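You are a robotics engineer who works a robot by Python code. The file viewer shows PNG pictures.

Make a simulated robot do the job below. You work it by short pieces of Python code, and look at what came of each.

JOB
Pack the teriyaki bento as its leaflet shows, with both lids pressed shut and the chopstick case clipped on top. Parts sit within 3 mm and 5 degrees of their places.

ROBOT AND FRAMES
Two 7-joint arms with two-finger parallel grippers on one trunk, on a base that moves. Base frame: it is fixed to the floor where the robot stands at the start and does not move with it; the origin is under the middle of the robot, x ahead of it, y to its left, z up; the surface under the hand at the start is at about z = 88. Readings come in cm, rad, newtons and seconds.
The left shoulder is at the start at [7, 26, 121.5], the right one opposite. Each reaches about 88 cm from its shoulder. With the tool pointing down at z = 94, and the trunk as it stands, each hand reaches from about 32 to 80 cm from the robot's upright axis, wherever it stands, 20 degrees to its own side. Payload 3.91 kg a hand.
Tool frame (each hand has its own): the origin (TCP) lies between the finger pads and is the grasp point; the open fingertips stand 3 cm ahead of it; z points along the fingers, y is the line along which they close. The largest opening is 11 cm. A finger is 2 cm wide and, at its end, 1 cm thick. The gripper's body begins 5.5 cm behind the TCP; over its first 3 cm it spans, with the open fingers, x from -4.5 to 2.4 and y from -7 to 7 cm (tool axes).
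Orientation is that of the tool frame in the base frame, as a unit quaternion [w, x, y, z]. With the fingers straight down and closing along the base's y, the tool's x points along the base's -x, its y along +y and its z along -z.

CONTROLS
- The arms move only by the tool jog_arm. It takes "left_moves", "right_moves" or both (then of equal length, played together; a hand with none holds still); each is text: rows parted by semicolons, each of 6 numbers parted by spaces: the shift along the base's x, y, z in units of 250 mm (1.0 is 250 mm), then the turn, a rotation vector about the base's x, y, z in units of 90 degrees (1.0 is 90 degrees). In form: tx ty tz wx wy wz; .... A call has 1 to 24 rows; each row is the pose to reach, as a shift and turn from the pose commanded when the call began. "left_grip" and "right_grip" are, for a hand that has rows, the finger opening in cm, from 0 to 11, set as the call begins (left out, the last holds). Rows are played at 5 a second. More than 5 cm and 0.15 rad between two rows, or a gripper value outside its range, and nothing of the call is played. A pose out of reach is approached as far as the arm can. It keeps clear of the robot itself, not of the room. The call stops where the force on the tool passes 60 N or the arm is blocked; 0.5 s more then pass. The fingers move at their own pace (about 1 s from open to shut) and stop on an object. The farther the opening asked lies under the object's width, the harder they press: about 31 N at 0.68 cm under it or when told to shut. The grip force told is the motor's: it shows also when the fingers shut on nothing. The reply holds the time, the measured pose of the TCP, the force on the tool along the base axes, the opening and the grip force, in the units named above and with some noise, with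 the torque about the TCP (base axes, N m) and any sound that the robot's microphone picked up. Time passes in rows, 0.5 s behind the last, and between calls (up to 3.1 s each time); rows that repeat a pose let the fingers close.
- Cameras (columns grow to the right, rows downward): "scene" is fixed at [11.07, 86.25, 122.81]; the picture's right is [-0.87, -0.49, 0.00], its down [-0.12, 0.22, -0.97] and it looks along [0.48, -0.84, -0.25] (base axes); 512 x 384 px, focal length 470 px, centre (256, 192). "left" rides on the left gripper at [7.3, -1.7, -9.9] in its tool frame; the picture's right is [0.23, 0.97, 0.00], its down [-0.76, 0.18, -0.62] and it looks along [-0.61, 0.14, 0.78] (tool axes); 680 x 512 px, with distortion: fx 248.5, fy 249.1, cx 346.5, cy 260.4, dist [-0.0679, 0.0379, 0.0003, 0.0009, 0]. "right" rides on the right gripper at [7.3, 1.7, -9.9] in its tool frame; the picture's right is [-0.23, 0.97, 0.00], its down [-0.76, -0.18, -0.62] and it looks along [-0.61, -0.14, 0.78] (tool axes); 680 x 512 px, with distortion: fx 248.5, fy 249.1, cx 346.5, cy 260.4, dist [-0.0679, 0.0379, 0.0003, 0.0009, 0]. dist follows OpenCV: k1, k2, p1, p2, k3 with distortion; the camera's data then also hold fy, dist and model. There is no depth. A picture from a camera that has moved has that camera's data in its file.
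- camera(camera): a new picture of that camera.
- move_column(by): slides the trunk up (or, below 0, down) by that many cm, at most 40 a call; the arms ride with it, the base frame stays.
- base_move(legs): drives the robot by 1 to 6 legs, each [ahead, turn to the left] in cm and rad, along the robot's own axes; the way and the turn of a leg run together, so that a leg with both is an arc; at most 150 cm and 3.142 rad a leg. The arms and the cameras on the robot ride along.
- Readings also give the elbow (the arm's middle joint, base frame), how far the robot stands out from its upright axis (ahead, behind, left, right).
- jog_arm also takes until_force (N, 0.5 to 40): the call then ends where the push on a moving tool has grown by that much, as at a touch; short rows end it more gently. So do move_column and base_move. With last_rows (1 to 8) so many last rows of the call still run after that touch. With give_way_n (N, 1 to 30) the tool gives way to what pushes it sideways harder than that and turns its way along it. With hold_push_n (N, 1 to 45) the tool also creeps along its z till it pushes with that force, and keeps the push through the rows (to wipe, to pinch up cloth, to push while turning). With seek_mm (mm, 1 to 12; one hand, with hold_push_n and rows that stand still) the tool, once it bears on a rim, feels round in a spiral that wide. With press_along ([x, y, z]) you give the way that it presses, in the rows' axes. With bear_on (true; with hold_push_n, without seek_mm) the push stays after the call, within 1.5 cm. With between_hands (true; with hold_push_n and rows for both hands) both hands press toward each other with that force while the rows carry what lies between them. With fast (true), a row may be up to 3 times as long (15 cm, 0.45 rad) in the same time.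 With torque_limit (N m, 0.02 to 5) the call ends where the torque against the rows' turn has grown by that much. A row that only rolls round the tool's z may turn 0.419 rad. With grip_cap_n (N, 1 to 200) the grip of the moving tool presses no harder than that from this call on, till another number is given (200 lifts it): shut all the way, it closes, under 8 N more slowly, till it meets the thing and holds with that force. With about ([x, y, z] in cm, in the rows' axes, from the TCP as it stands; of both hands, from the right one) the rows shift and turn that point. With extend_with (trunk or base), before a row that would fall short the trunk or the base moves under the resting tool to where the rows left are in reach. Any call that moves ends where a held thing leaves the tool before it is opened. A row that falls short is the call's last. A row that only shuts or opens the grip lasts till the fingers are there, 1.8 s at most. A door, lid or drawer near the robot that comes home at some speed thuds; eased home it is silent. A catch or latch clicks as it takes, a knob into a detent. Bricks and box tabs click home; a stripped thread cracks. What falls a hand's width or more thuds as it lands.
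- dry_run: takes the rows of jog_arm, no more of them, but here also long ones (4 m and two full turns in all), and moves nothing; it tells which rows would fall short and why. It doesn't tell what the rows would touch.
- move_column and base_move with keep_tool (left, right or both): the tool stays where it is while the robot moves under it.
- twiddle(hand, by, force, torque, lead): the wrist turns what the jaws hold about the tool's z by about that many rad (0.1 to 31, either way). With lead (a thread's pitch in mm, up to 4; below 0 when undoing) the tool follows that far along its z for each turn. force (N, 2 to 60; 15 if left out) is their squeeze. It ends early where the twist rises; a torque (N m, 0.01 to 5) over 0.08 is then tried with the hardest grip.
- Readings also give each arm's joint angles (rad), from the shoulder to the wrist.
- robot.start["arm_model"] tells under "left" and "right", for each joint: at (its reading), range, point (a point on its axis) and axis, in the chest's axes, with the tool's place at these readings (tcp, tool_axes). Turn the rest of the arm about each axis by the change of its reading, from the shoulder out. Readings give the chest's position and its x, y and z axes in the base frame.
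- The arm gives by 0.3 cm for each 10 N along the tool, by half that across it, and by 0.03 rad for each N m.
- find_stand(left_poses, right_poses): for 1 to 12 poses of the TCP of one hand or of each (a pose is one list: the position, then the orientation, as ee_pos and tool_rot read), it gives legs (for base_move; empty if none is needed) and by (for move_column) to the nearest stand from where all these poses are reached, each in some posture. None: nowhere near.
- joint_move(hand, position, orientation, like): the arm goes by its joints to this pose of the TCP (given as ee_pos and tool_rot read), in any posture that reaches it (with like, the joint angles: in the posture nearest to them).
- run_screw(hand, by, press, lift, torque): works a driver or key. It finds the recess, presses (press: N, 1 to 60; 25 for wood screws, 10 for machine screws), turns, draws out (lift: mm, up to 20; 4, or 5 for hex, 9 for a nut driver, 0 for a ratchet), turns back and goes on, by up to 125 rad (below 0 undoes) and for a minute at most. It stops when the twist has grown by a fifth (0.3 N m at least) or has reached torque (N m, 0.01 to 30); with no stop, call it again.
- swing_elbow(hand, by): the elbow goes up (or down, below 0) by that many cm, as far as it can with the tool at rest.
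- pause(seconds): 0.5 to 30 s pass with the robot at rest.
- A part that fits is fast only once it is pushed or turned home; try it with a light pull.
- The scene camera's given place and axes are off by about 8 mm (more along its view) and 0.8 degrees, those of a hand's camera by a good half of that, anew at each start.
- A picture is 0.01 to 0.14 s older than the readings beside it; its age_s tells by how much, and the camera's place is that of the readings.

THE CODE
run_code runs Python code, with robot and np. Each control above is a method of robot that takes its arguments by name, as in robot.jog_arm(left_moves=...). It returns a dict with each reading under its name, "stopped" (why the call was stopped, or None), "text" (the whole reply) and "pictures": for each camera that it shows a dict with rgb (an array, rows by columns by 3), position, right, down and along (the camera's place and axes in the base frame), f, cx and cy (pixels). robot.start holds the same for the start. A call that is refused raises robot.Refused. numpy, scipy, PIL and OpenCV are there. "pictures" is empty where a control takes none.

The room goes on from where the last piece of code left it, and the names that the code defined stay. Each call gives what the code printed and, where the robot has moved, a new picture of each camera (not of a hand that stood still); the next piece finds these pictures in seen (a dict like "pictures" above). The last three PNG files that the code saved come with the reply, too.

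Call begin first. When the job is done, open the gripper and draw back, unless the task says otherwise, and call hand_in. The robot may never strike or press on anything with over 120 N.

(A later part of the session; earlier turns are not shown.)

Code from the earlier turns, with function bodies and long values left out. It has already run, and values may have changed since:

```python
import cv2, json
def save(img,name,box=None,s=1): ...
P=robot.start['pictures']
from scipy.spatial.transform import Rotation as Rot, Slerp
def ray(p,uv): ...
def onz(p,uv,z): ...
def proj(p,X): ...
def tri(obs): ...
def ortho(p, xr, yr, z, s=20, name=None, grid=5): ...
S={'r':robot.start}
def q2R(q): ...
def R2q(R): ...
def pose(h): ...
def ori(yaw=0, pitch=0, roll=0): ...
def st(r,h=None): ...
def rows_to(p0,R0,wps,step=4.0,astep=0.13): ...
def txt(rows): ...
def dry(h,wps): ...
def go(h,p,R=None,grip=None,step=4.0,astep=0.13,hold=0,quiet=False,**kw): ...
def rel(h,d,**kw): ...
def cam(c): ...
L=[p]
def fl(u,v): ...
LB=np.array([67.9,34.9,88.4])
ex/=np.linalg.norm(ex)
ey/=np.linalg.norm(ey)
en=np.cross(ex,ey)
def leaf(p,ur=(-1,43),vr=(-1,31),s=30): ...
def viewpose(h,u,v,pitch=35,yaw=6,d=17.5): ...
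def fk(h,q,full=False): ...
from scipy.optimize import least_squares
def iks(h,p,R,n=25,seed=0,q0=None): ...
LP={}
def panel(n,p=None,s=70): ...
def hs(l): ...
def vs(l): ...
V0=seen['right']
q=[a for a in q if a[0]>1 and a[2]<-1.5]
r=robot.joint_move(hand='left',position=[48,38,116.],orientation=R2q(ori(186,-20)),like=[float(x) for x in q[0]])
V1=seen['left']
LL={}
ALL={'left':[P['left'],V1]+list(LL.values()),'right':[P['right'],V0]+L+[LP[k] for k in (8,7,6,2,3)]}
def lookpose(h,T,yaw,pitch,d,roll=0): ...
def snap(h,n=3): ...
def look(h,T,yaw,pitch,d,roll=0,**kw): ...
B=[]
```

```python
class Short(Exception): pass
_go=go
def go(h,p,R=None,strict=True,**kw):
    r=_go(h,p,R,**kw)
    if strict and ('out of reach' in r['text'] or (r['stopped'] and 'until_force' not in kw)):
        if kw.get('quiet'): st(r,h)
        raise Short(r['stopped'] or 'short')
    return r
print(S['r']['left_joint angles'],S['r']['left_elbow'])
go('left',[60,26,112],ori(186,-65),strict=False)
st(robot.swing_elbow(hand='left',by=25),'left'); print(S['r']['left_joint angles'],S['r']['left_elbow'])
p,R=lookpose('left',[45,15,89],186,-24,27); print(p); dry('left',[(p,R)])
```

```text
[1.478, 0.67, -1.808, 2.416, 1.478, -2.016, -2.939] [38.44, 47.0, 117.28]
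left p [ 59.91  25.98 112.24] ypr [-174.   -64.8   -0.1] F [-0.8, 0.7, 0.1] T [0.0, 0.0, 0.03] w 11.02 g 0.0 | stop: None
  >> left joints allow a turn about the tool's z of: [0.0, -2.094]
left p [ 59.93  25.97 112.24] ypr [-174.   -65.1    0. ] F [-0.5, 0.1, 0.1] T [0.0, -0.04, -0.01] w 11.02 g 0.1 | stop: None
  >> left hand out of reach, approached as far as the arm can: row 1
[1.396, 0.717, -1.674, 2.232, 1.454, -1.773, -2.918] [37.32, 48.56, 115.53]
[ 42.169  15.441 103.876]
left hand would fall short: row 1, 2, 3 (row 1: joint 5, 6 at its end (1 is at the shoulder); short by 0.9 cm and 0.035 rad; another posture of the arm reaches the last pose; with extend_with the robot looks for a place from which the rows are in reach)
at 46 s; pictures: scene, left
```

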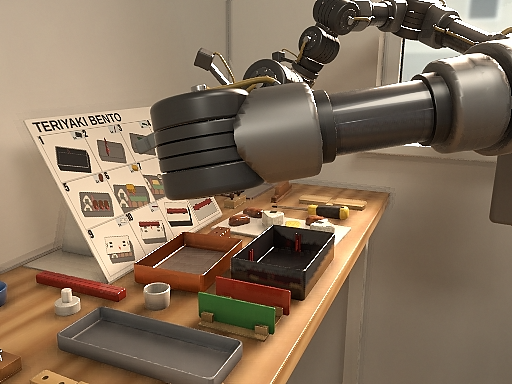

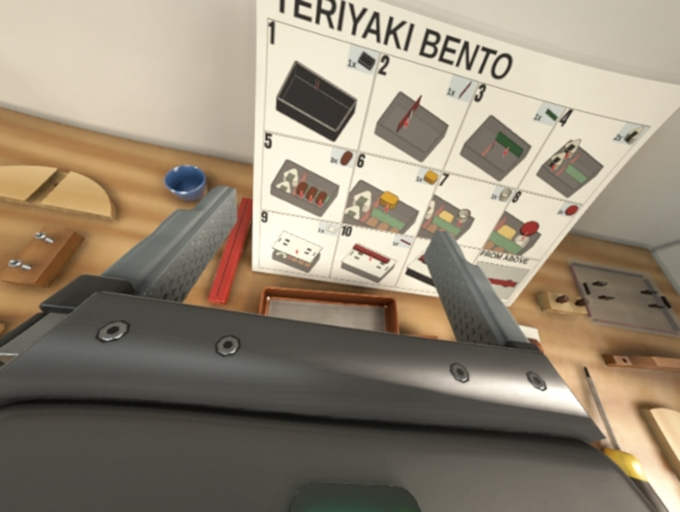

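```python
go('left',[60,27,119],ori(186,-72),strict=False)
q0=np.array(S['r']['left_joint angles'])
tp=np.array([48,32,118.]);tR=ori(186,-25)
q=iks('left',tp,tR,8,q0=np.array([2.5,0.9,-2.2,2.1,-1.3,.2,-.3]))
q=[a for a in q if a[0]>1 and a[2]<-1.5][0]
for s in np.linspace(0,1,9):
    a,Rm,pts=fk('left',q0+(q-q0)*s,True); print(np.round(a,0),np.round(a+Rm@[8,0,-10],0),np.round(pts[3],0))
```

```text
left p [ 59.86  26.55 119.08] ypr [-173.6  -72.     0.3] F [0.6, -0.1, 0.3] T [0.0, 0.01, 0.0] w 11.02 g 0.2 | stop: None
  >> left joints allow a turn about the tool's z of: [0.0, -2.094]
[ 2.55  0.79 -2.13  2.22 -1.27  0.2  -0.12] margin 0.2 elbow [ 24.  51. 144.]
[-0.46  2.43  0.79  2.23 -1.09  0.21 -0.11] margin 0.14 elbow [ 22.  49. 147.]
[ 60.  27. 119.] [ 53.  26. 130.] [ 37.  49. 116.]
[ 61.  23. 127.] [ 51.  22. 135.] [ 37.  50. 120.]
[ 60.  17. 132.] [ 48.  19. 138.] [ 37.  50. 124.]
[ 58.  12. 133.] [ 47.  15. 138.] [ 36.  50. 128.]
[ 57.   8. 130.] [ 47.  14. 137.] [ 34.  50. 132.]
[ 56.   9. 126.] [ 49.  14. 135.] [ 33.  50. 136.]
[ 55.  14. 121.] [ 51.  17. 133.] [ 30.  50. 139.]
[ 52.  22. 118.] [ 52.  23. 131.] [ 27.  51. 142.]
[ 48.  32. 118.] [ 51.  32. 130.] [ 24.  51. 144.]
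at 47 s; pictures: scene, left
```

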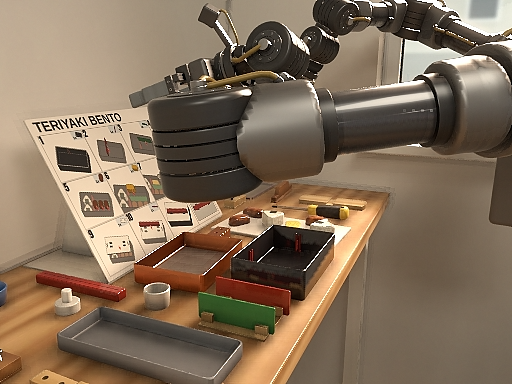

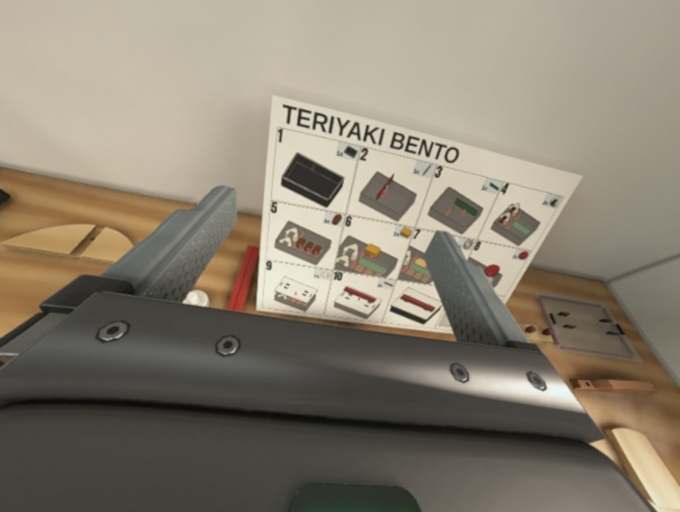

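```python
r=robot.joint_move(hand='left',position=[float(x) for x in tp],orientation=R2q(tR),like=[float(x) for x in q]); st(r,'left'); print(r['left_joint angles'],r['left_elbow'])
def read(t=0.5):
    r=robot.pause(seconds=t); S['r']=r; return r
def snap(h,n=3):
    ps=[];TP=[]
    for i in range(n):
        read(); ps.append(cam(h)); TP.append(pose(h))
    p=dict(ps[-1])
    p['rgb']=np.mean([a['rgb'] for a in ps],0).round().astype(np.uint8)
    for k in ('position','right','down','along'): p[k]=np.mean([a[k] for a in ps],0)
    p['h']=h; p['sd']=np.std([a['position'] for a in ps],0); p['w']=S['r'][h+'_grip_width']
    p['tp']=np.mean([a[0] for a in TP],0); p['tR']=Rot.concatenate([a[1] for a in TP]).mean(); p['tsd']=np.std([a[0] for a in TP],0)
    ALL[h].append(p); return p
B=[]
B.append(look('left',[45,15,89],186,-20,28)); print(B[-1]['sd'],B[-1]['tsd'],B[-1]['tp']+B[-1]['tR'].apply([7.3,-1.7,-9.9]),B[-1]['position'])
save(B[0]['rgb'],'a.png',(100,0,600,320),3)
B.append(look('left',[45,15,89],96,-5,28))
save(B[1]['rgb'],'b.png',(100,0,600,320),3)
B.append(look('left',[45,30,89],96,0,27))
save(B[2]['rgb'],'c.png',(100,0,600,320),3)
```

```text
left p [ 48.1   32.09 118.01] ypr [-173.9  -24.9   -0.1] F [0.7, 0.0, -0.2] T [0.03, -0.03, 0.02] w 11.02 g 0.0 | stop: None
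[2.56, 0.782, -2.138, 2.218, -1.26, 0.206, -0.122] [24.21, 50.75, 144.05]
left p [ 43.16  15.61 105.  ] ypr [-173.9  -20.3    0.2] F [-0.2, 0.7, -0.5] T [-0.01, -0.03, -0.01] w 11.02 g 0.1 | stop: None
  >> left joints allow a turn about the tool's z of: [3.491, -2.443]
[0.005 0.009 0.005] [0.005 0.009 0.005] [ 46.361  17.719 116.83 ] [ 46.393  17.783 116.957]
left p [ 46.    12.45 104.84] ypr [95.5 -4.7  0.1] F [-0.8, -0.1, -0.1] T [0.02, 0.0, -0.02] w 11.02 g 0.0 | stop: None
  >> left joints allow a turn about the tool's z of: [1.745, -4.363]
left p [ 46.17  26.68 103.65] ypr [96.2 -0.2  0. ] F [0.0, 0.5, -0.7] T [0.01, 0.04, -0.03] w 11.02 g 0.0 | stop: None
  >> left joints allow a turn about the tool's z of: [1.396, -4.538]
at 63 s; pictures: scene, left, a.png, b.png, c.png
```

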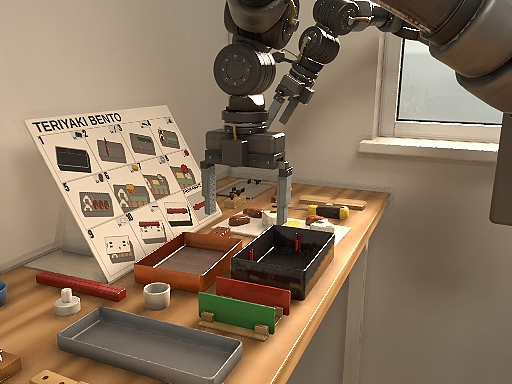

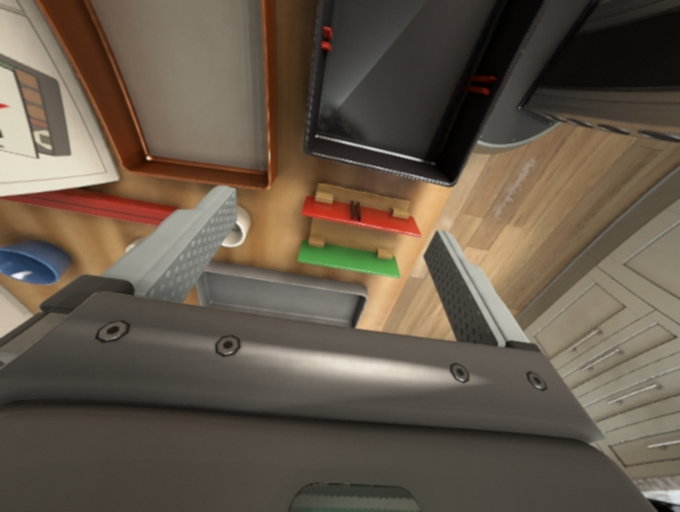

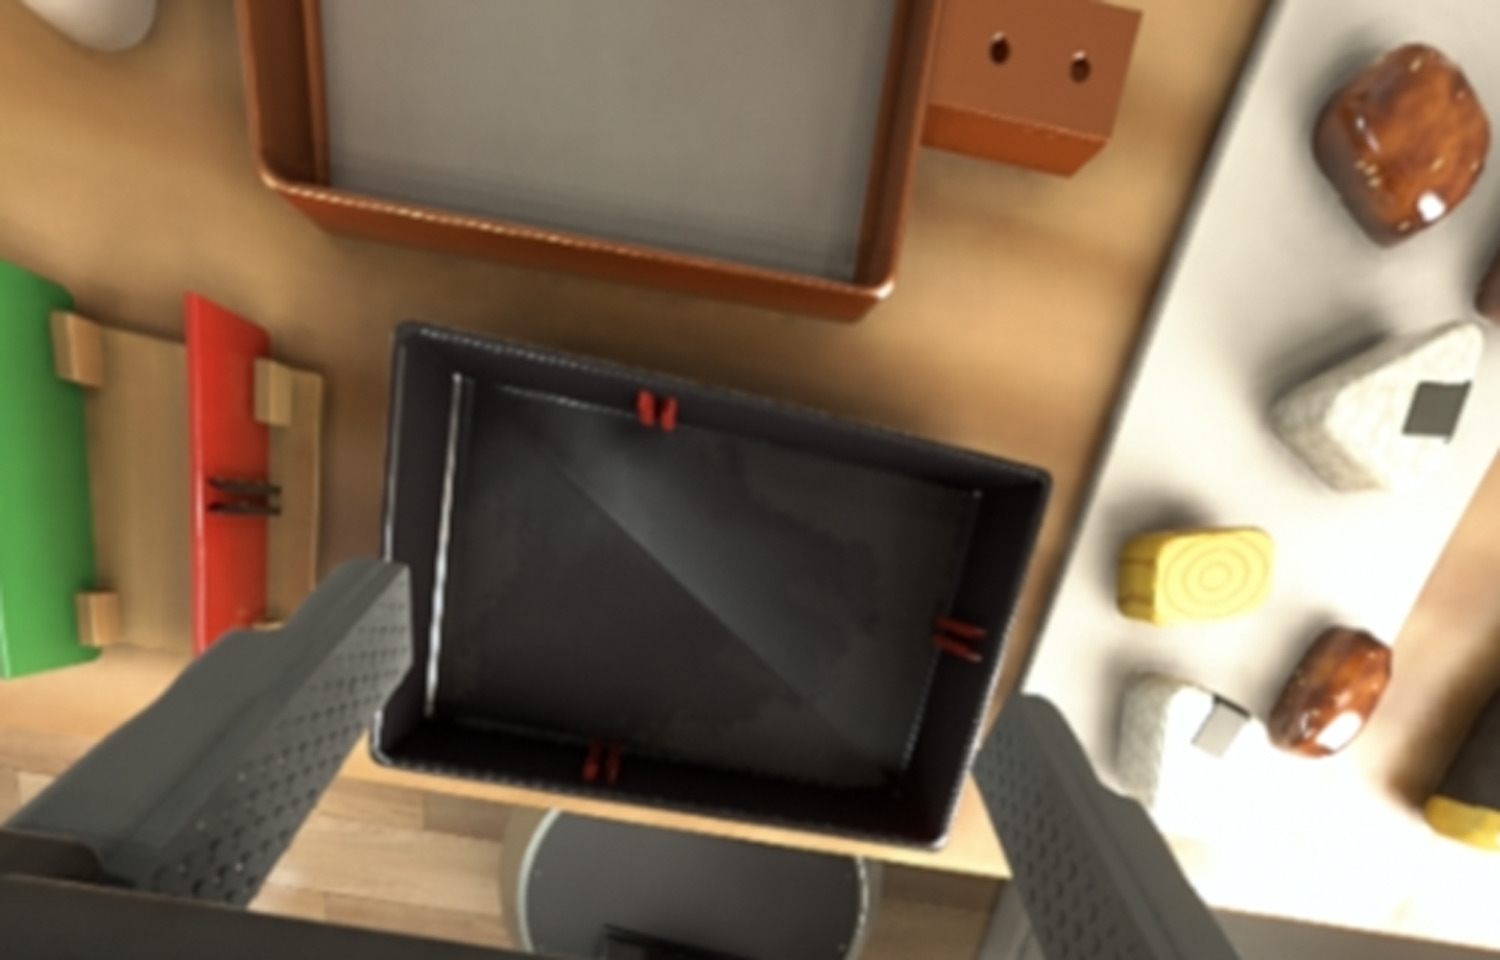

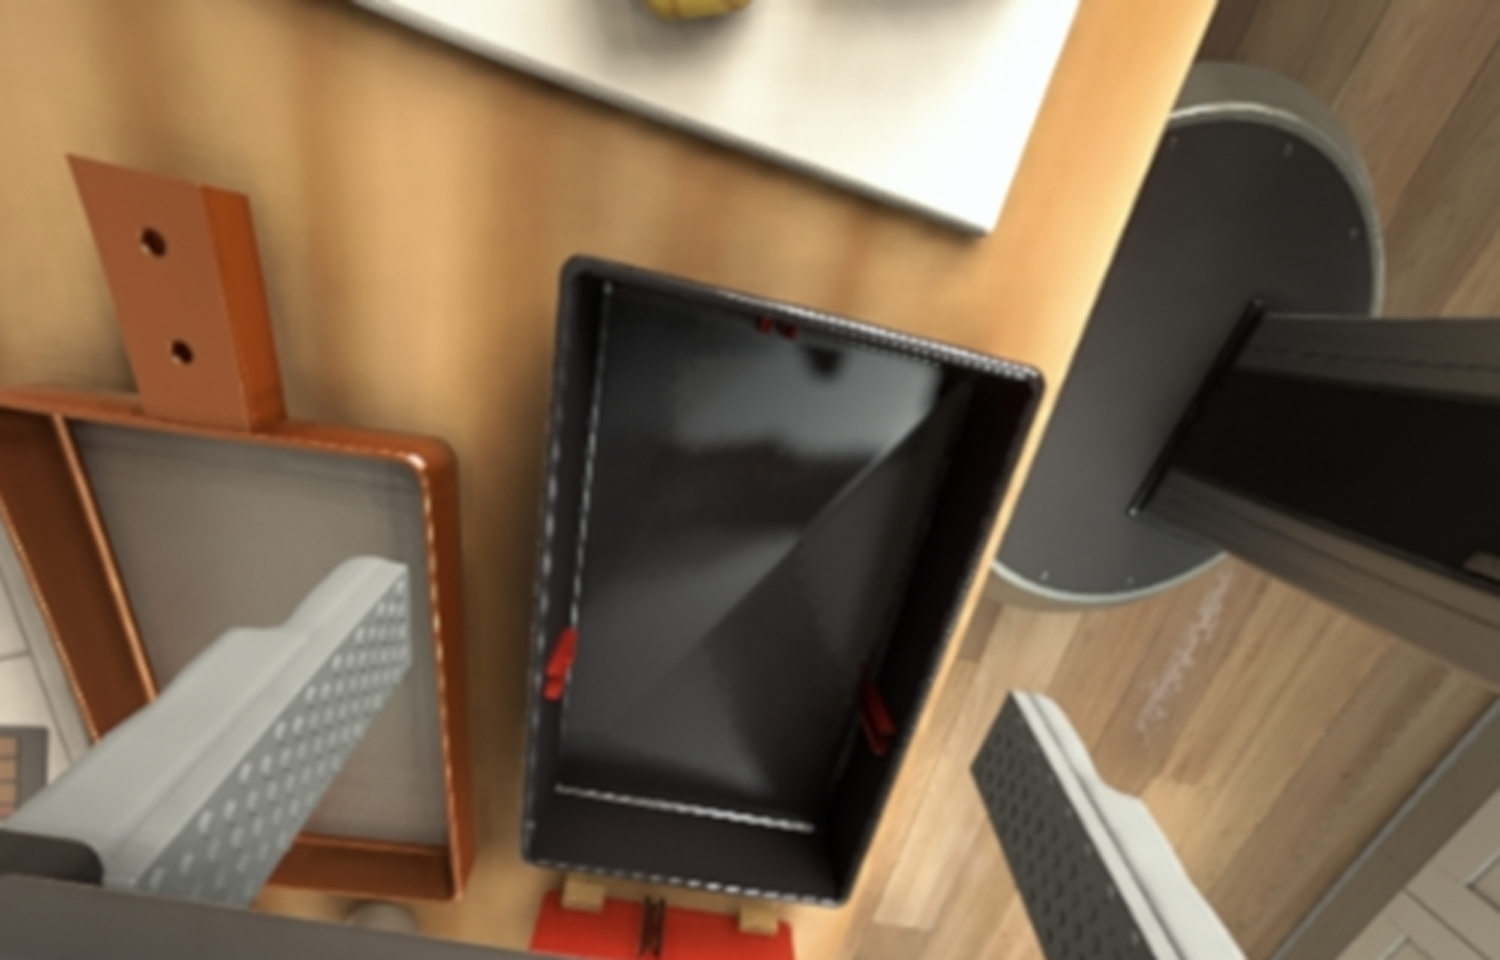

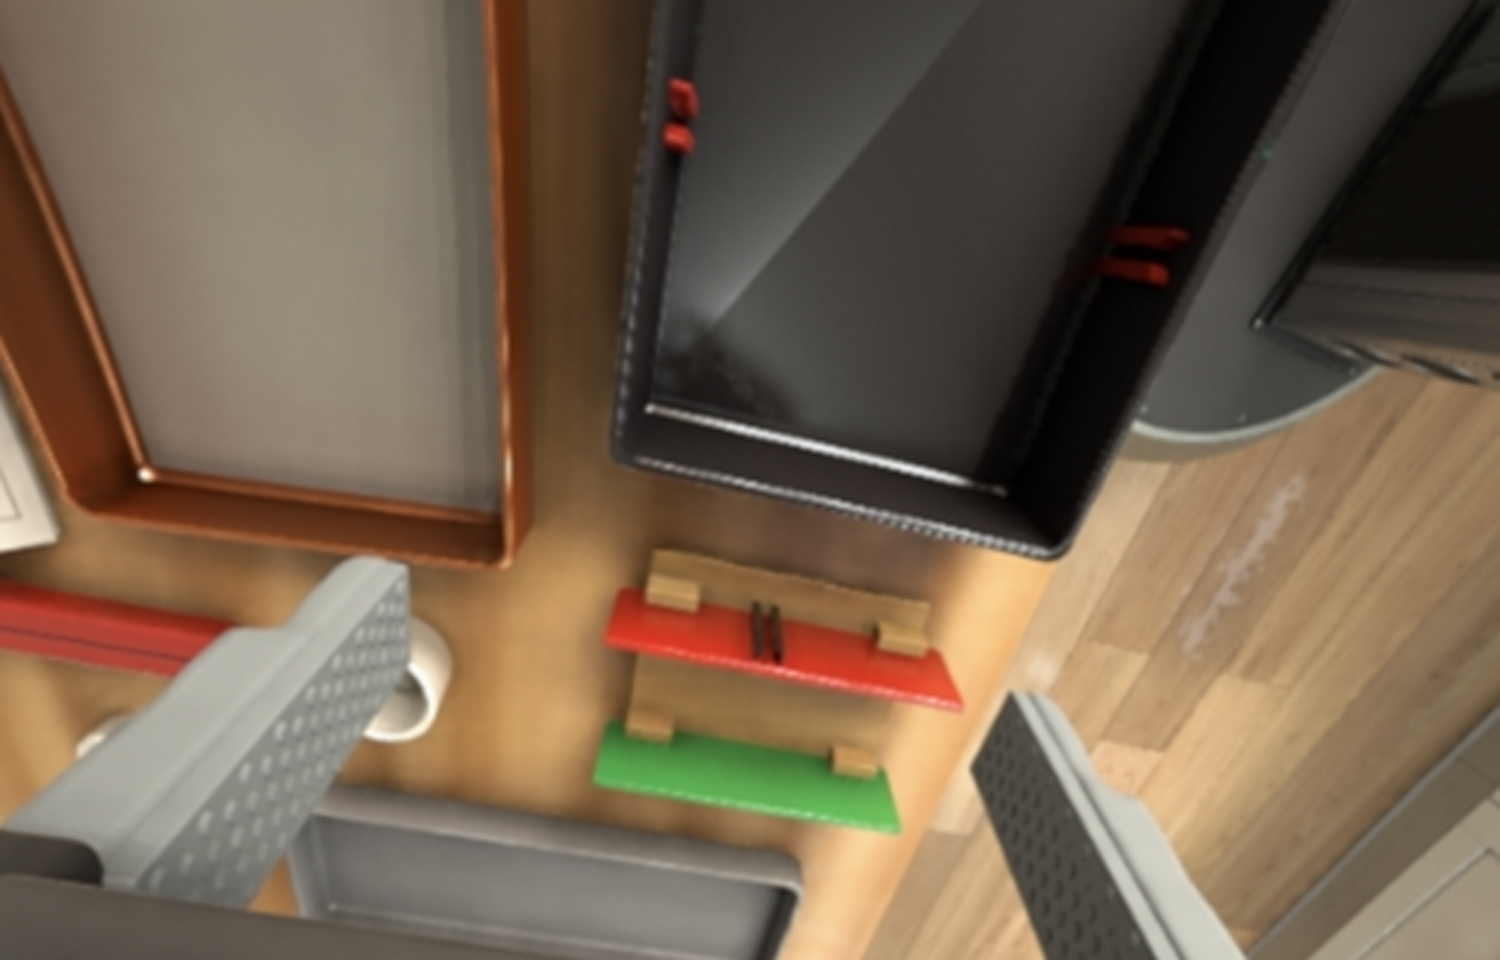

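```python
B.append(look('left',[45,30,89],186,-10,25))
B.append(look('left',[45,30,89],276,0,27))
B.append(look('left',[45,14,89],276,0,28))
B.append(look('left',[58,14,89],276,0,30))
B.append(look('left',[58,14,89],186,-25,30))
B.append(look('left',[58,12,89],96,0,30))
for b in B:
    Rt=b['tR']; print(Rt.inv().apply(b['position']-b['tp']),Rt.inv().apply(b['along']),Rt.inv().apply(b['right']))
save(B[3]['rgb'],'a.png',(100,0,600,320),3)
save(B[4]['rgb'],'b.png',(100,0,600,320),3)
save(B[5]['rgb'],'c.png',(100,0,600,320),3)
```

```text
left p [ 45.67  30.44 102.22] ypr [-174.    -9.9   -0.2] F [-0.4, 0.9, -0.2] T [0.04, 0.0, -0.04] w 11.02 g 0.1 | stop: None
  >> left joints allow a turn about the tool's z of: [2.967, -2.967]
left p [ 43.95  33.22 103.63] ypr [-83.7  -0.1   0.2] F [0.3, -0.1, 0.8] T [0.0, -0.01, 0.01] w 11.02 g 0.1 | stop: None
  >> left joints allow a turn about the tool's z of: [4.363, -1.571]
left p [ 43.74  17.93 104.5 ] ypr [-83.8   0.1  -0.1] F [-1.5, 0.5, -0.2] T [0.01, 0.0, 0.02] w 11.02 g 0.0 | stop: None
  >> left joints allow a turn about the tool's z of: [4.712, -1.222]
left p [ 56.66  18.56 106.42] ypr [-84.3   0.2  -0.2] F [-0.1, -0.4, -0.1] T [0.02, 0.03, 0.03] w 11.02 g 0.0 | stop: None
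  >> left joints allow a turn about the tool's z of: [4.538, -1.745]
left p [ 54.6   14.59 107.22] ypr [-174.   -25.     0.2] F [0.2, -0.3, 0.3] T [-0.01, 0.0, 0.06] w 11.02 g 0.0 | stop: None
  >> left joints allow a turn about the tool's z of: [3.316, -2.793]
left p [ 59.47   7.23 106.38] ypr [95.8 -0.1  0.1] F [0.7, 0.2, 0.0] T [-0.02, 0.01, 0.01] w 11.02 g 0.0 | stop: None
  >> left joints allow a turn about the tool's z of: [1.571, -4.887]
[  7.381  -1.76  -10.005] [-0.606  0.143  0.783] [ 0.228  0.974 -0.002]
[  7.358  -1.861 -10.065] [-0.607  0.142  0.782] [ 0.227  0.974 -0.   ]
[ 7.252 -1.663 -9.863] [-0.608  0.139  0.782] [0.225 0.974 0.002]
[  7.223  -1.776 -10.067] [-0.607  0.143  0.782] [0.229 0.973 0.   ]
[  7.357  -1.723 -10.059] [-0.608  0.141  0.782] [0.227 0.974 0.   ]
[ 7.421 -1.609 -9.964] [-0.609  0.139  0.781] [0.227 0.974 0.003]
[  7.378  -1.699 -10.108] [-0.609  0.141  0.781] [0.227 0.974 0.   ]
[ 7.361 -1.661 -9.936] [-0.608  0.143  0.781] [ 0.227  0.974 -0.002]
[  7.11   -1.756 -10.026] [-0.606  0.142  0.783] [ 0.226  0.974 -0.001]
at 90 s; pictures: scene, left, a.png, b.png, c.png
```

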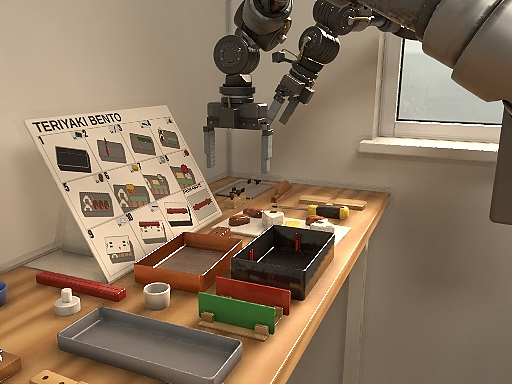

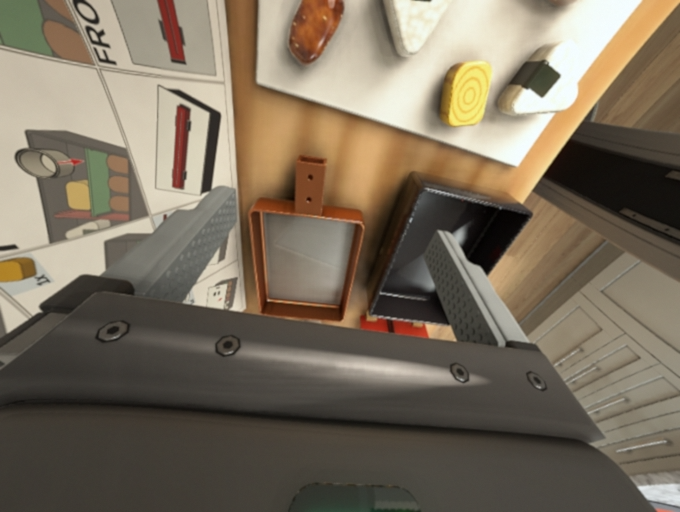

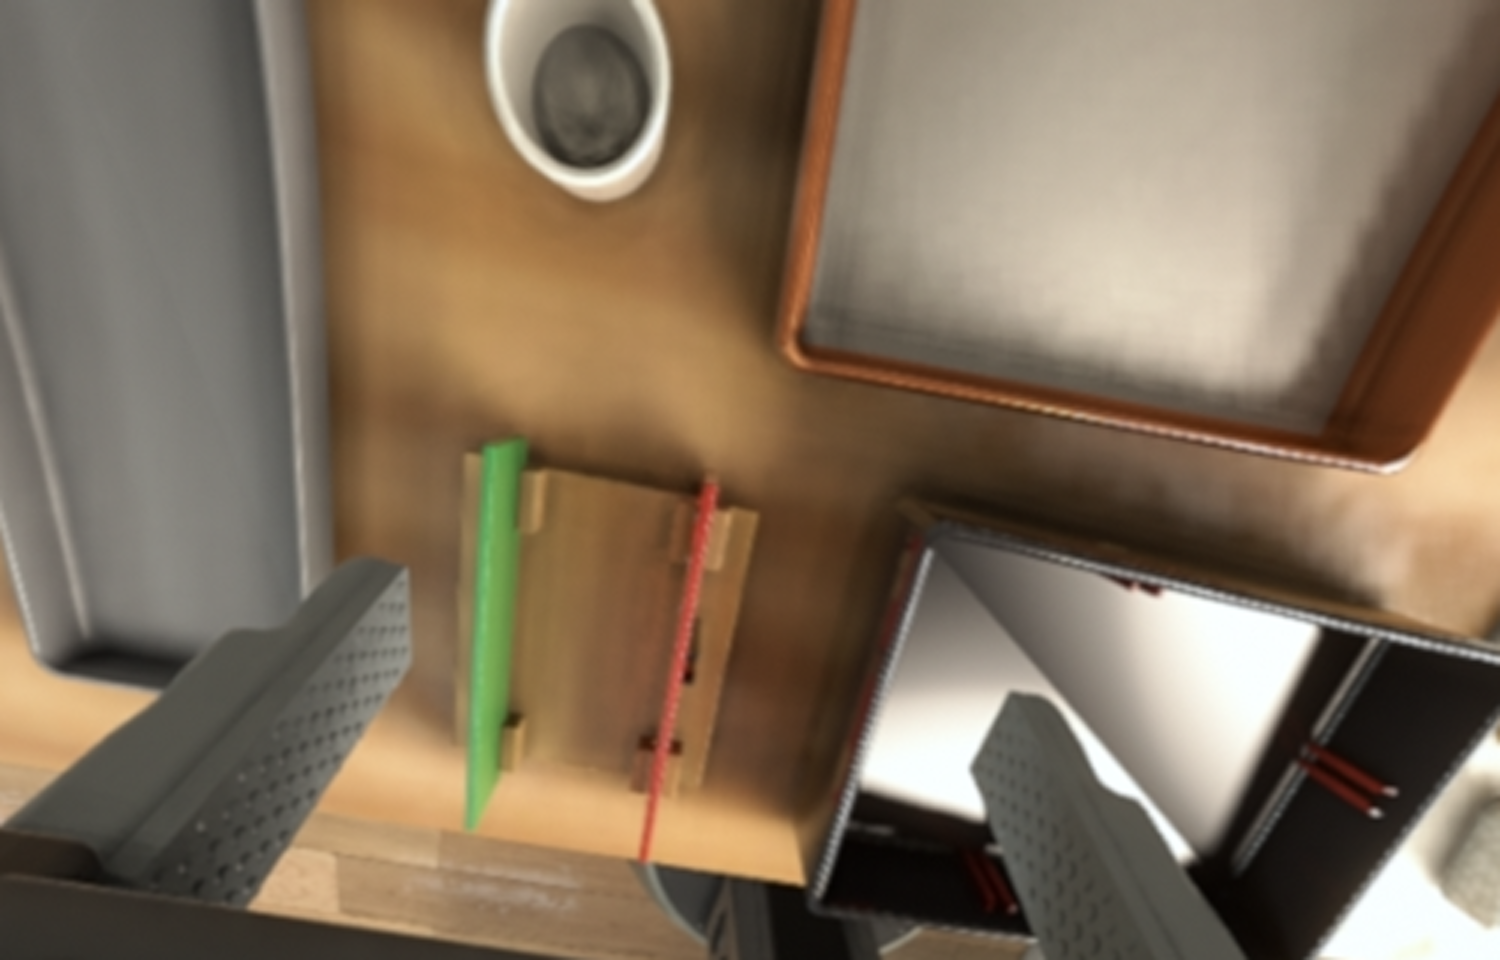

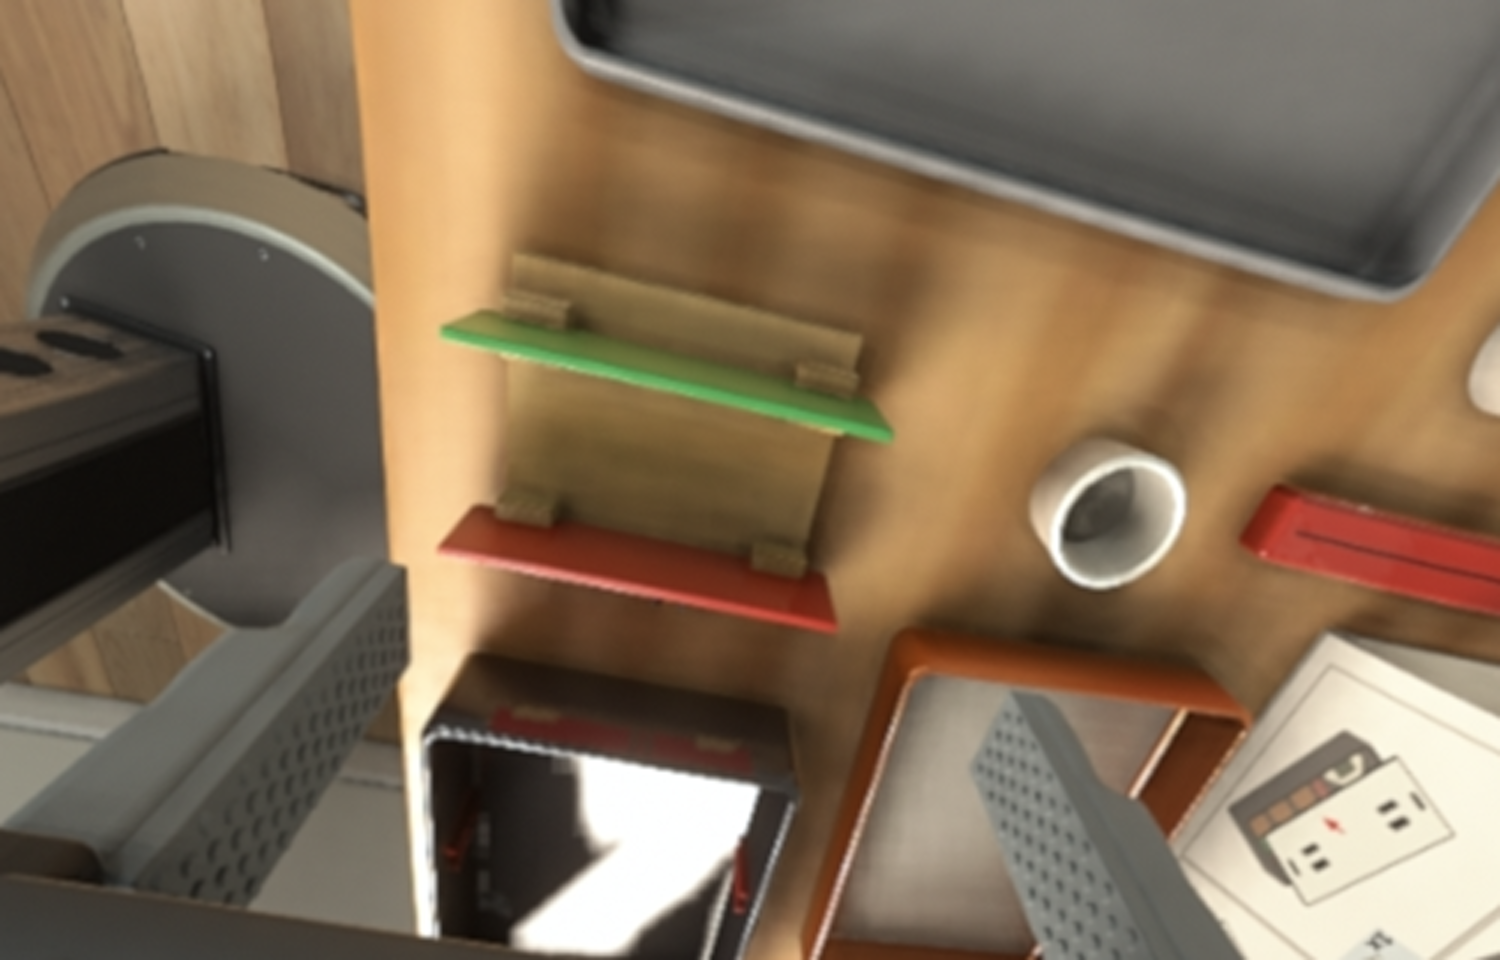

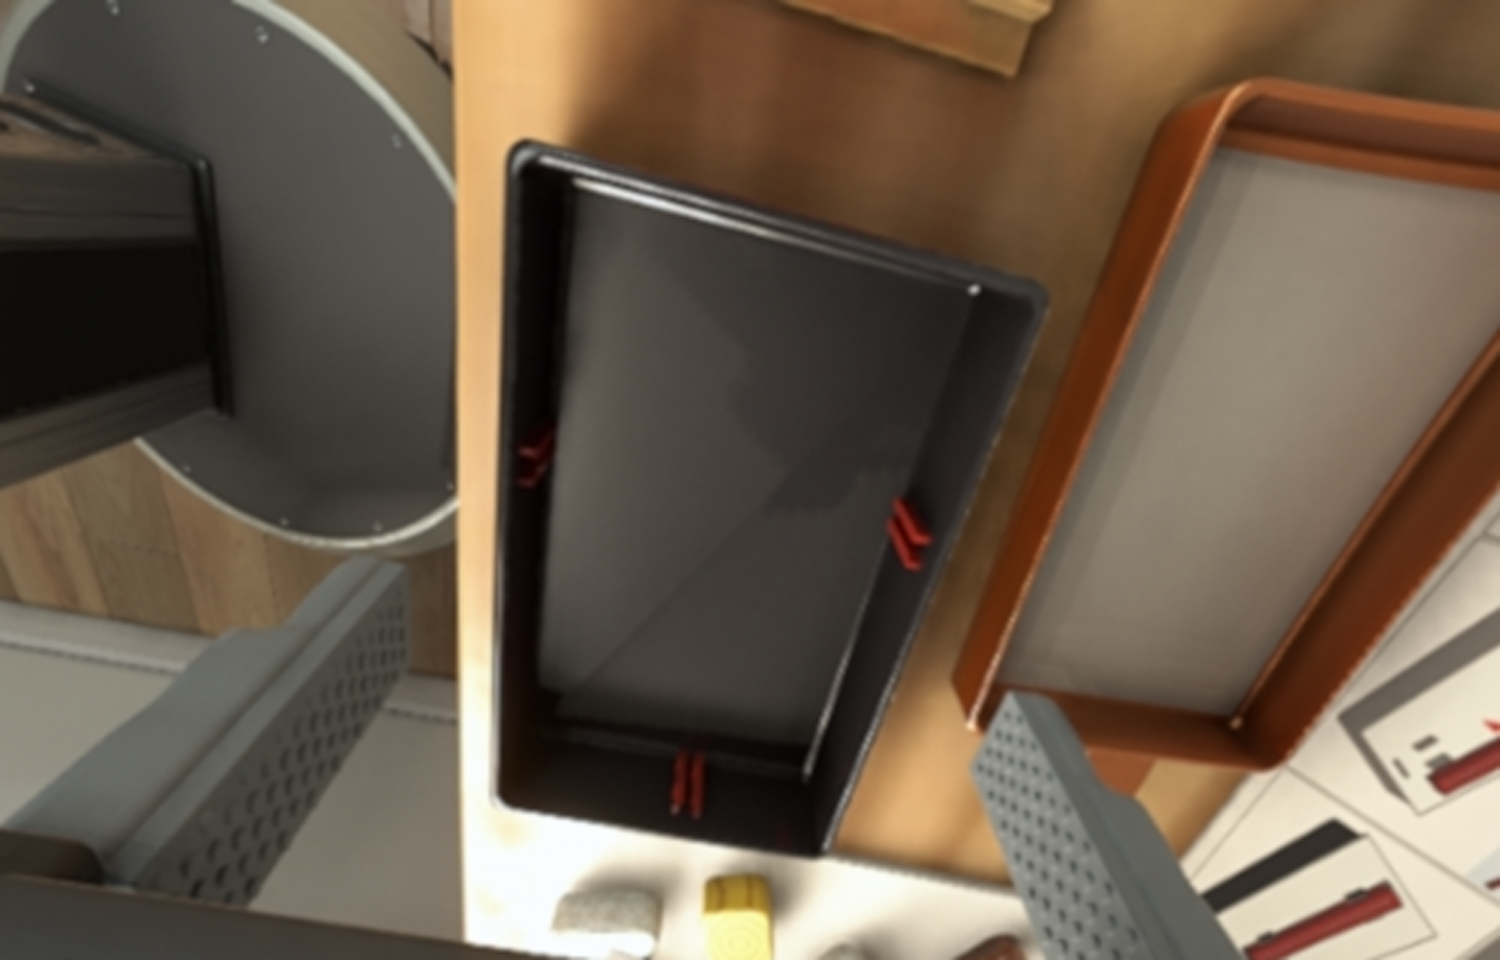

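```python
def gmask(h):
    m=np.full((512,680),255,np.uint8)
    if h=='left': poly=[(0,335),(35,295),(95,268),(170,205),(225,178),(245,188),(245,230),(200,295),(440,322),(418,255),(435,222),(460,232),(535,335),(615,435),(680,470),(680,512),(0,512)]
    else: poly=[(680,440),(610,345),(590,285),(545,258),(490,200),(455,178),(434,188),(434,228),(470,280),(250,310),(272,255),(256,220),(232,226),(150,325),(105,400),(20,512),(680,512)]
    cv2.fillPoly(m,[np.array(poly,np.int32)],0); return m
sift=cv2.SIFT_create(contrastThreshold=0.02)
def feats(p,h):
    out=[]
    for kind in ('leaf','table'):
        s=14
        if kind=='leaf':
            us=np.arange(-3,43,1/s); vv=np.arange(31,-1,-1/s); V,U=np.meshgrid(vv,us,indexing='ij'); X=LB+U[...,None]*ex+V[...,None]*ey
        else:
            xs=np.arange(92,32,-1/s); ys=np.arange(62,-42,-1/s); X=np.stack(list(np.meshgrid(xs,ys,indexing='ij'))+[np.full((len(xs),len(ys)),89.)],-1)
        uv=proj(p,X).astype(np.float32)
        im=cv2.remap(cv2.cvtColor(p['rgb'],cv2.COLOR_RGB2GRAY),uv[...,0],uv[...,1],cv2.INTER_CUBIC)
        m=cv2.remap(gmask(h),uv[...,0],uv[...,1],cv2.INTER_NEAREST)
        d=X-p['position']; dist=np.linalg.norm(d,axis=-1); cs=np.abs(d@(en if kind=='leaf' else np.array([0,0,1.])))/dist
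        m[(dist>45)|(cs<0.45)|((d@p['along'])/dist<0.55)]=0
        if kind=='table':
            # hide what the leaflet covers
            t=((LB-p['position'])@en)/(d@en); Y=p['position']+d*t[...,None]-LB
            m[(t>0)&(t<1.05)&(Y@ex>-2)&(Y@ex<43)&(Y@ey>-1)]=0
        m=cv2.erode(m,np.ones((15,15)))
        k,ds=sift.detectAndCompute(im,m)
        if not k: out.append(None); continue
        pt=np.array([a.pt for a in k],np.float32)-0.25
        ang=np.array([a.angle for a in k]); sz=np.array([a.size for a in k])
        from scipy.ndimage import map_coordinates as mc
        u=np.stack([mc(uv[...,i],pt[:,::-1].T,order=1) for i in (0,1)],-1)
        out.append((pt/s,ds,u,ang,sz))
    return out
IM=[(h,p) for h in ('left','right') for p in ALL[h]]
FT=[feats(p,h) for h,p in IM]
def matches(FT):
    M=[]
    for i in range(len(FT)):
        for j in range(i):
            for k in (0,1):
                a,b=FT[i][k],FT[j][k]
                if a is None or b is None or len(a[0])<3 or len(b[0])<3: continue
                D=np.sqrt(np.maximum((a[1]**2).sum(1)[:,None]+(b[1]**2).sum(1)[None]-2*a[1]@b[1].T,0))
                G=np.linalg.norm(a[0][:,None]-b[0][None],axis=-1); da=np.abs((a[3][:,None]-b[3][None]+180)%360-180)
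                D[(G>2.0)|(da>20)|(np.abs(np.log(a[4][:,None]/b[4][None]))>0.3)]=1e3
                jj=D.argmin(1); ii=np.arange(len(jj)); ok=(D[ii,jj]<170)&(D.argmin(0)[jj]==ii)&(a[4]<25)
                for x in ii[ok]: M.append((i,j,k,*a[2][x],*b[2][jj[x]]))
    return np.array(M)
M=matches(FT); print(len(IM),M.shape,[(int(((M[:,0]==i)|(M[:,1]==i)).sum())) for i in range(len(IM))],(M[:,2]==1).sum())
```

```text
27 (18140, 7) [11, 353, 1477, 2066, 2458, 2504, 2222, 2111, 50, 209, 85, 6, 679, 634, 1286, 506, 558, 17, 667, 3094, 3474, 1267, 2567, 2701, 1986, 1664, 1628] 274
at 90 s; pictures: none, as the robot has not moved
```

```python
def camR(p):
    Rm=np.stack([p['right'],p['down'],p['along']],1); u,s,vt=np.linalg.svd(Rm); return u@vt
def nrm(p,uv):
    K=np.array([[p['f'],0,p['cx']],[0,p['fy'],p['cy']],[0,0,1]])
    n=cv2.undistortPointsIter(np.array(uv,float).reshape(-1,1,2),K,np.array(p['dist'],float),None,None,(3,50,1e-9)).reshape(-1,2)
    v=np.c_[n,np.ones(len(n))]; return v/np.linalg.norm(v,axis=1,keepdims=True)
def BA(IM,M,sp=0.08,sr=0.002,nmax=5000):
    rng=np.random.default_rng(0)
    # thin the crowded pairs
    key=(M[:,0]*100+M[:,1])*2+M[:,2]; keep=[]
    for k in np.unique(key):
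        ix=np.where(key==k)[0]; keep+=list(rng.permutation(ix)[:30])
    M=M[keep]; I=M[:,0].astype(int);J=M[:,1].astype(int); lf=M[:,2]==0
    va=nrm(IM[0][1],M[:,3:5]); vb=nrm(IM[0][1],M[:,5:7]); N=len(IM)
    R0=np.array([camR(p) for h,p in IM]); T0=np.array([p['position'] for h,p in IM]); hh=np.array([h=='right' for h,p in IM]).astype(int)
    def cams(x):
        mt=x[:12].reshape(2,6)[hh]; c=x[15:].reshape(N,6)
        R=Rot.from_rotvec(c[:,3:]*sr).as_matrix()@R0@Rot.from_rotvec(mt[:,3:]*0.01).as_matrix(); T=T0+np.einsum('nij,nj->ni',R0,mt[:,:3])+c[:,:3]*sp
        return R,T
    def res(x):
        R,T=cams(x); a=np.einsum('nij,nj->ni',R[I],va); b=np.einsum('nij,nj->ni',R[J],vb)
        n=en+x[12]*0.01*ex+x[13]*0.01*ey; n/=np.linalg.norm(n); o=LB+20*ex+15*ey+x[14]*en
        ta=((o-T[I])@n)/(a@n); tb=((o-T[J])@n)/(b@n); d=(T[I]+a*ta[:,None])-(T[J]+b*tb[:,None])
        r=np.stack([d@ex,d@ey],1)/((ta+tb)/2)[:,None]*249
        c=np.cross(a,b); c/=np.linalg.norm(c,axis=1,keepdims=True)
        e=((T[I]-T[J])*c).sum(1)/30*249
        r[~lf,0]=e[~lf]; r[~lf,1]=0
        return r
    def f(x):
        r=res(x).ravel()/0.7; r=np.sign(r)*np.sqrt(np.log1p(r*r))
        return np.r_[r,x[15:],x[:12]/np.tile([.5,.5,.5,.6,.6,.6],2)]
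    x=np.zeros(15+6*N)
    x=least_squares(lambda x:np.r_[(lambda r:np.sign(r)*np.sqrt(np.log1p((r/4)**2))*4)(res(x).ravel()),x[15:]*3,x[:12]],x,max_nfev=8).x
    s=least_squares(f,x,max_nfev=25); x=s.x
    cov=np.linalg.inv(s.jac.T@s.jac); r=res(x)
    print('n',len(M),'med px',np.median(np.abs(r[lf])),np.median(np.abs(r[~lf,0])))
    print('mount',x[:12].reshape(2,6),'\nsd',np.sqrt(np.diag(cov))[:12].reshape(2,6),'\nplane',x[12:15])
    return x,cams(x)
import time; t0=time.time()
x,(RC,TC)=BA(IM,M); print(time.time()-t0)
c=x[15:].reshape(-1,6)
for i,(h,p) in enumerate(IM):
    print(i,h,c[i,:3]*0.08,c[i,3:]*0.002*1000, (p['tp']+p['tR'].apply([7.32,-1.72,-10.0])-p['position']) if 'tp' in p else '')
```

```text
n 5283 med px 0.11036211251977546 0.3280547861589245
mount [[ 0.417 -0.113  0.836  0.018  0.476  0.459]
 [-0.031  0.122 -0.262 -0.097  0.678 -0.462]] 
sd [[0.03  0.03  0.038 0.08  0.075 0.089]
 [0.032 0.033 0.044 0.085 0.079 0.099]] 
plane [ 1.655 -3.673  1.071]
15.218238353729248
0 left [0.007 0.081 0.007] [ 2.017 -0.293  0.483] 
1 left [ 0.077 -0.012 -0.008] [-0.398 -2.027  0.241] 
2 left [-0.081 -0.124  0.006] [-0.429 -0.059  1.794] 
3 left [-0.086  0.031 -0.169] [ 0.514 -0.09   0.317] 
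4 left [-0.081 -0.053 -0.022] [ 1.177  0.033 -0.28 ] 
5 left [-0.08  -0.053 -0.042] [-0.461  0.693 -2.506] 
6 left [ 0.016  0.022 -0.093] [-0.227  1.196  0.121] 
7 left [0.01  0.008 0.043] [0.773 1.333 0.375] 
8 left [-0.007  0.006  0.01 ] [ 0.427  0.375 -0.618] [-0.051 -0.046 -0.026]
9 left [-0.035 -0.013 -0.02 ] [ 0.285  1.33  -0.212] [-0.144  0.018 -0.068]
10 left [ 0.014 -0.048 -0.017] [-0.897 -0.241 -0.166] [ 0.064 -0.061  0.137]
11 left [ 0.052 -0.006  0.004] [-0.07  -0.758  0.496] [ 0.112 -0.044 -0.049]
12 left [ 0.034  0.029 -0.078] [0.518 1.012 1.379] [ 0.007 -0.037 -0.059]
13 left [-0.035  0.018  0.017] [ 0.438  0.124 -0.887] [-0.099 -0.112  0.036]
14 left [-0.087 -0.083 -0.091] [1.214 0.385 1.015] [-0.015 -0.06  -0.108]
15 left [0.059 0.098 0.018] [ 0.629  0.292 -0.034] [-0.07   0.052  0.041]
16 left [ 0.082 -0.089 -0.037] [ 1.484 -0.65   0.577] [-0.014 -0.212 -0.026]
17 right [-0.023 -0.03  -0.019] [-0.809  0.619  0.061] 
18 right [-0.059  0.001  0.039] [0.3   1.577 0.343] 
19 right [0.049 0.092 0.121] [-0.208 -1.184  0.218] 
20 right [0.014 0.029 0.114] [ 0.021 -0.588 -0.011] 
21 right [ 0.074 -0.068 -0.035] [ 0.94  -0.318 -2.373] 
22 right [-0.029  0.117  0.034] [0.107 0.197 0.077] 
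23 right [-0.004  0.078  0.061] [0.014 0.316 0.09 ] 
24 right [ 0.046 -0.081  0.004] [-0.001 -0.111 -0.313] 
25 right [0.072 0.064 0.083] [-1.596 -1.395  0.764] 
26 right [ 0.001 -0.015  0.067] [ 0.301 -1.219  0.053]
at 90 s; pictures: none, as the robot has not moved
```

```python
MT={'left':x[:6].copy(),'right':x[6:12].copy()}
CT={'left':np.array([7.32,-1.72,-10.0]),'right':np.array([7.32,1.72,-10.0])}
# nominal camera axes in the tool frame
CR={'left':Rot.concatenate([b['tR'].inv()*Rot.from_matrix(camR(b)) for b in B]).mean().as_matrix()}
Mi=np.diag([1,-1,1.]); CR['right']=Mi@CR['left']@np.diag([-1,1,1.])
print(CR, np.mean([b['tR'].inv().apply(b['position']-b['tp']) for b in B],0))
def mk(p,R,T):
    q=dict(p); q['right'],q['down'],q['along']=R[:,0],R[:,1],R[:,2]; q['position']=T; q['cal']=True; return q
def cal(p,h=None):
    if p.get('cal'): return p
    h=h or p['h']; R=camR(p); T=p['position']
    if 'tp' in p:
        R=Rot.concatenate([Rot.from_matrix(R),Rot.from_matrix(p['tR'].as_matrix()@CR[h])]).mean().as_matrix(); T=(T+p['tp']+p['tR'].apply(CT[h]))/2
    q=mk(p,R@Rot.from_rotvec(MT[h][3:]*0.01).as_matrix(),T+R@MT[h][:3])
    q['tR']=Rot.from_matrix(R@CR[h].T); q['tp']=T-q['tR'].apply(CT[h]); q['h']=h
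    return q
def toolcam(p,h=None):
    h=h or p['h']; return mk(p,CR[h]@Rot.from_rotvec(MT[h][3:]*0.01).as_matrix(),CT[h]+CR[h]@MT[h][:3])
def draw(p,polys,box=None,s=4,col=(0,255,0),img=None,gain=1):
    x0,y0,x1,y1=box or (0,0,680,512)
    if img is None:
        im=cv2.resize(p['rgb'][y0:y1,x0:x1],None,fx=s,fy=s,interpolation=cv2.INTER_CUBIC)
        if gain!=1: im=(255*(im/255.)**(1/gain)).astype(np.uint8)
    else: im=img
    for P_ in polys:
        P_=np.array(P_,float)
        if len(P_)>1: P_=np.vstack([np.linspace(a,b,8) for a,b in zip(P_[:-1],P_[1:])])
        uv=(proj(p,P_)-[x0,y0]+0.5)*s-0.5
        if np.abs(uv).max()>2e4: continue
        if len(P_)==1: cv2.circle(im,tuple((uv[0]*16).astype(int)),3*16,col,1,cv2.LINE_AA,4)
        else: cv2.polylines(im,[(uv*16).astype(np.int32)],False,col,1,cv2.LINE_AA,4)
    return im
def fingers(w): return [[(1,s*w/2,0),(1,s*w/2,3),(-1,s*w/2,3),(-1,s*w/2,0)] for s in (1,-1)]+[[(1,s*w/2,3),(1,s*(w/2+1),3),(1,s*(w/2+1),0)] for s in (1,-1)]
o=[]
for h,p in (('left',B[0]),('right',V0)):
    im=draw(toolcam(p,h),fingers(11),(170,160,520,310),4)
    im=draw(mk(p,CR[h],CT[h]),fingers(11),(170,160,520,310),4,(255,0,0),im); o.append(im)
save(vs(o),'a.png')
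BC=[mk(b,RC[8+i],TC[8+i]) for i,b in enumerate(B)]
```

```text
{'left': array([[ 0.227, -0.761, -0.607],
       [ 0.974,  0.177,  0.141],
       [ 0.   , -0.624,  0.782]]), 'right': array([[-0.227, -0.761, -0.607],
       [ 0.974, -0.177, -0.141],
       [-0.   , -0.624,  0.782]])} [  7.316  -1.723 -10.01 ]
at 90 s; pictures: a.png
```

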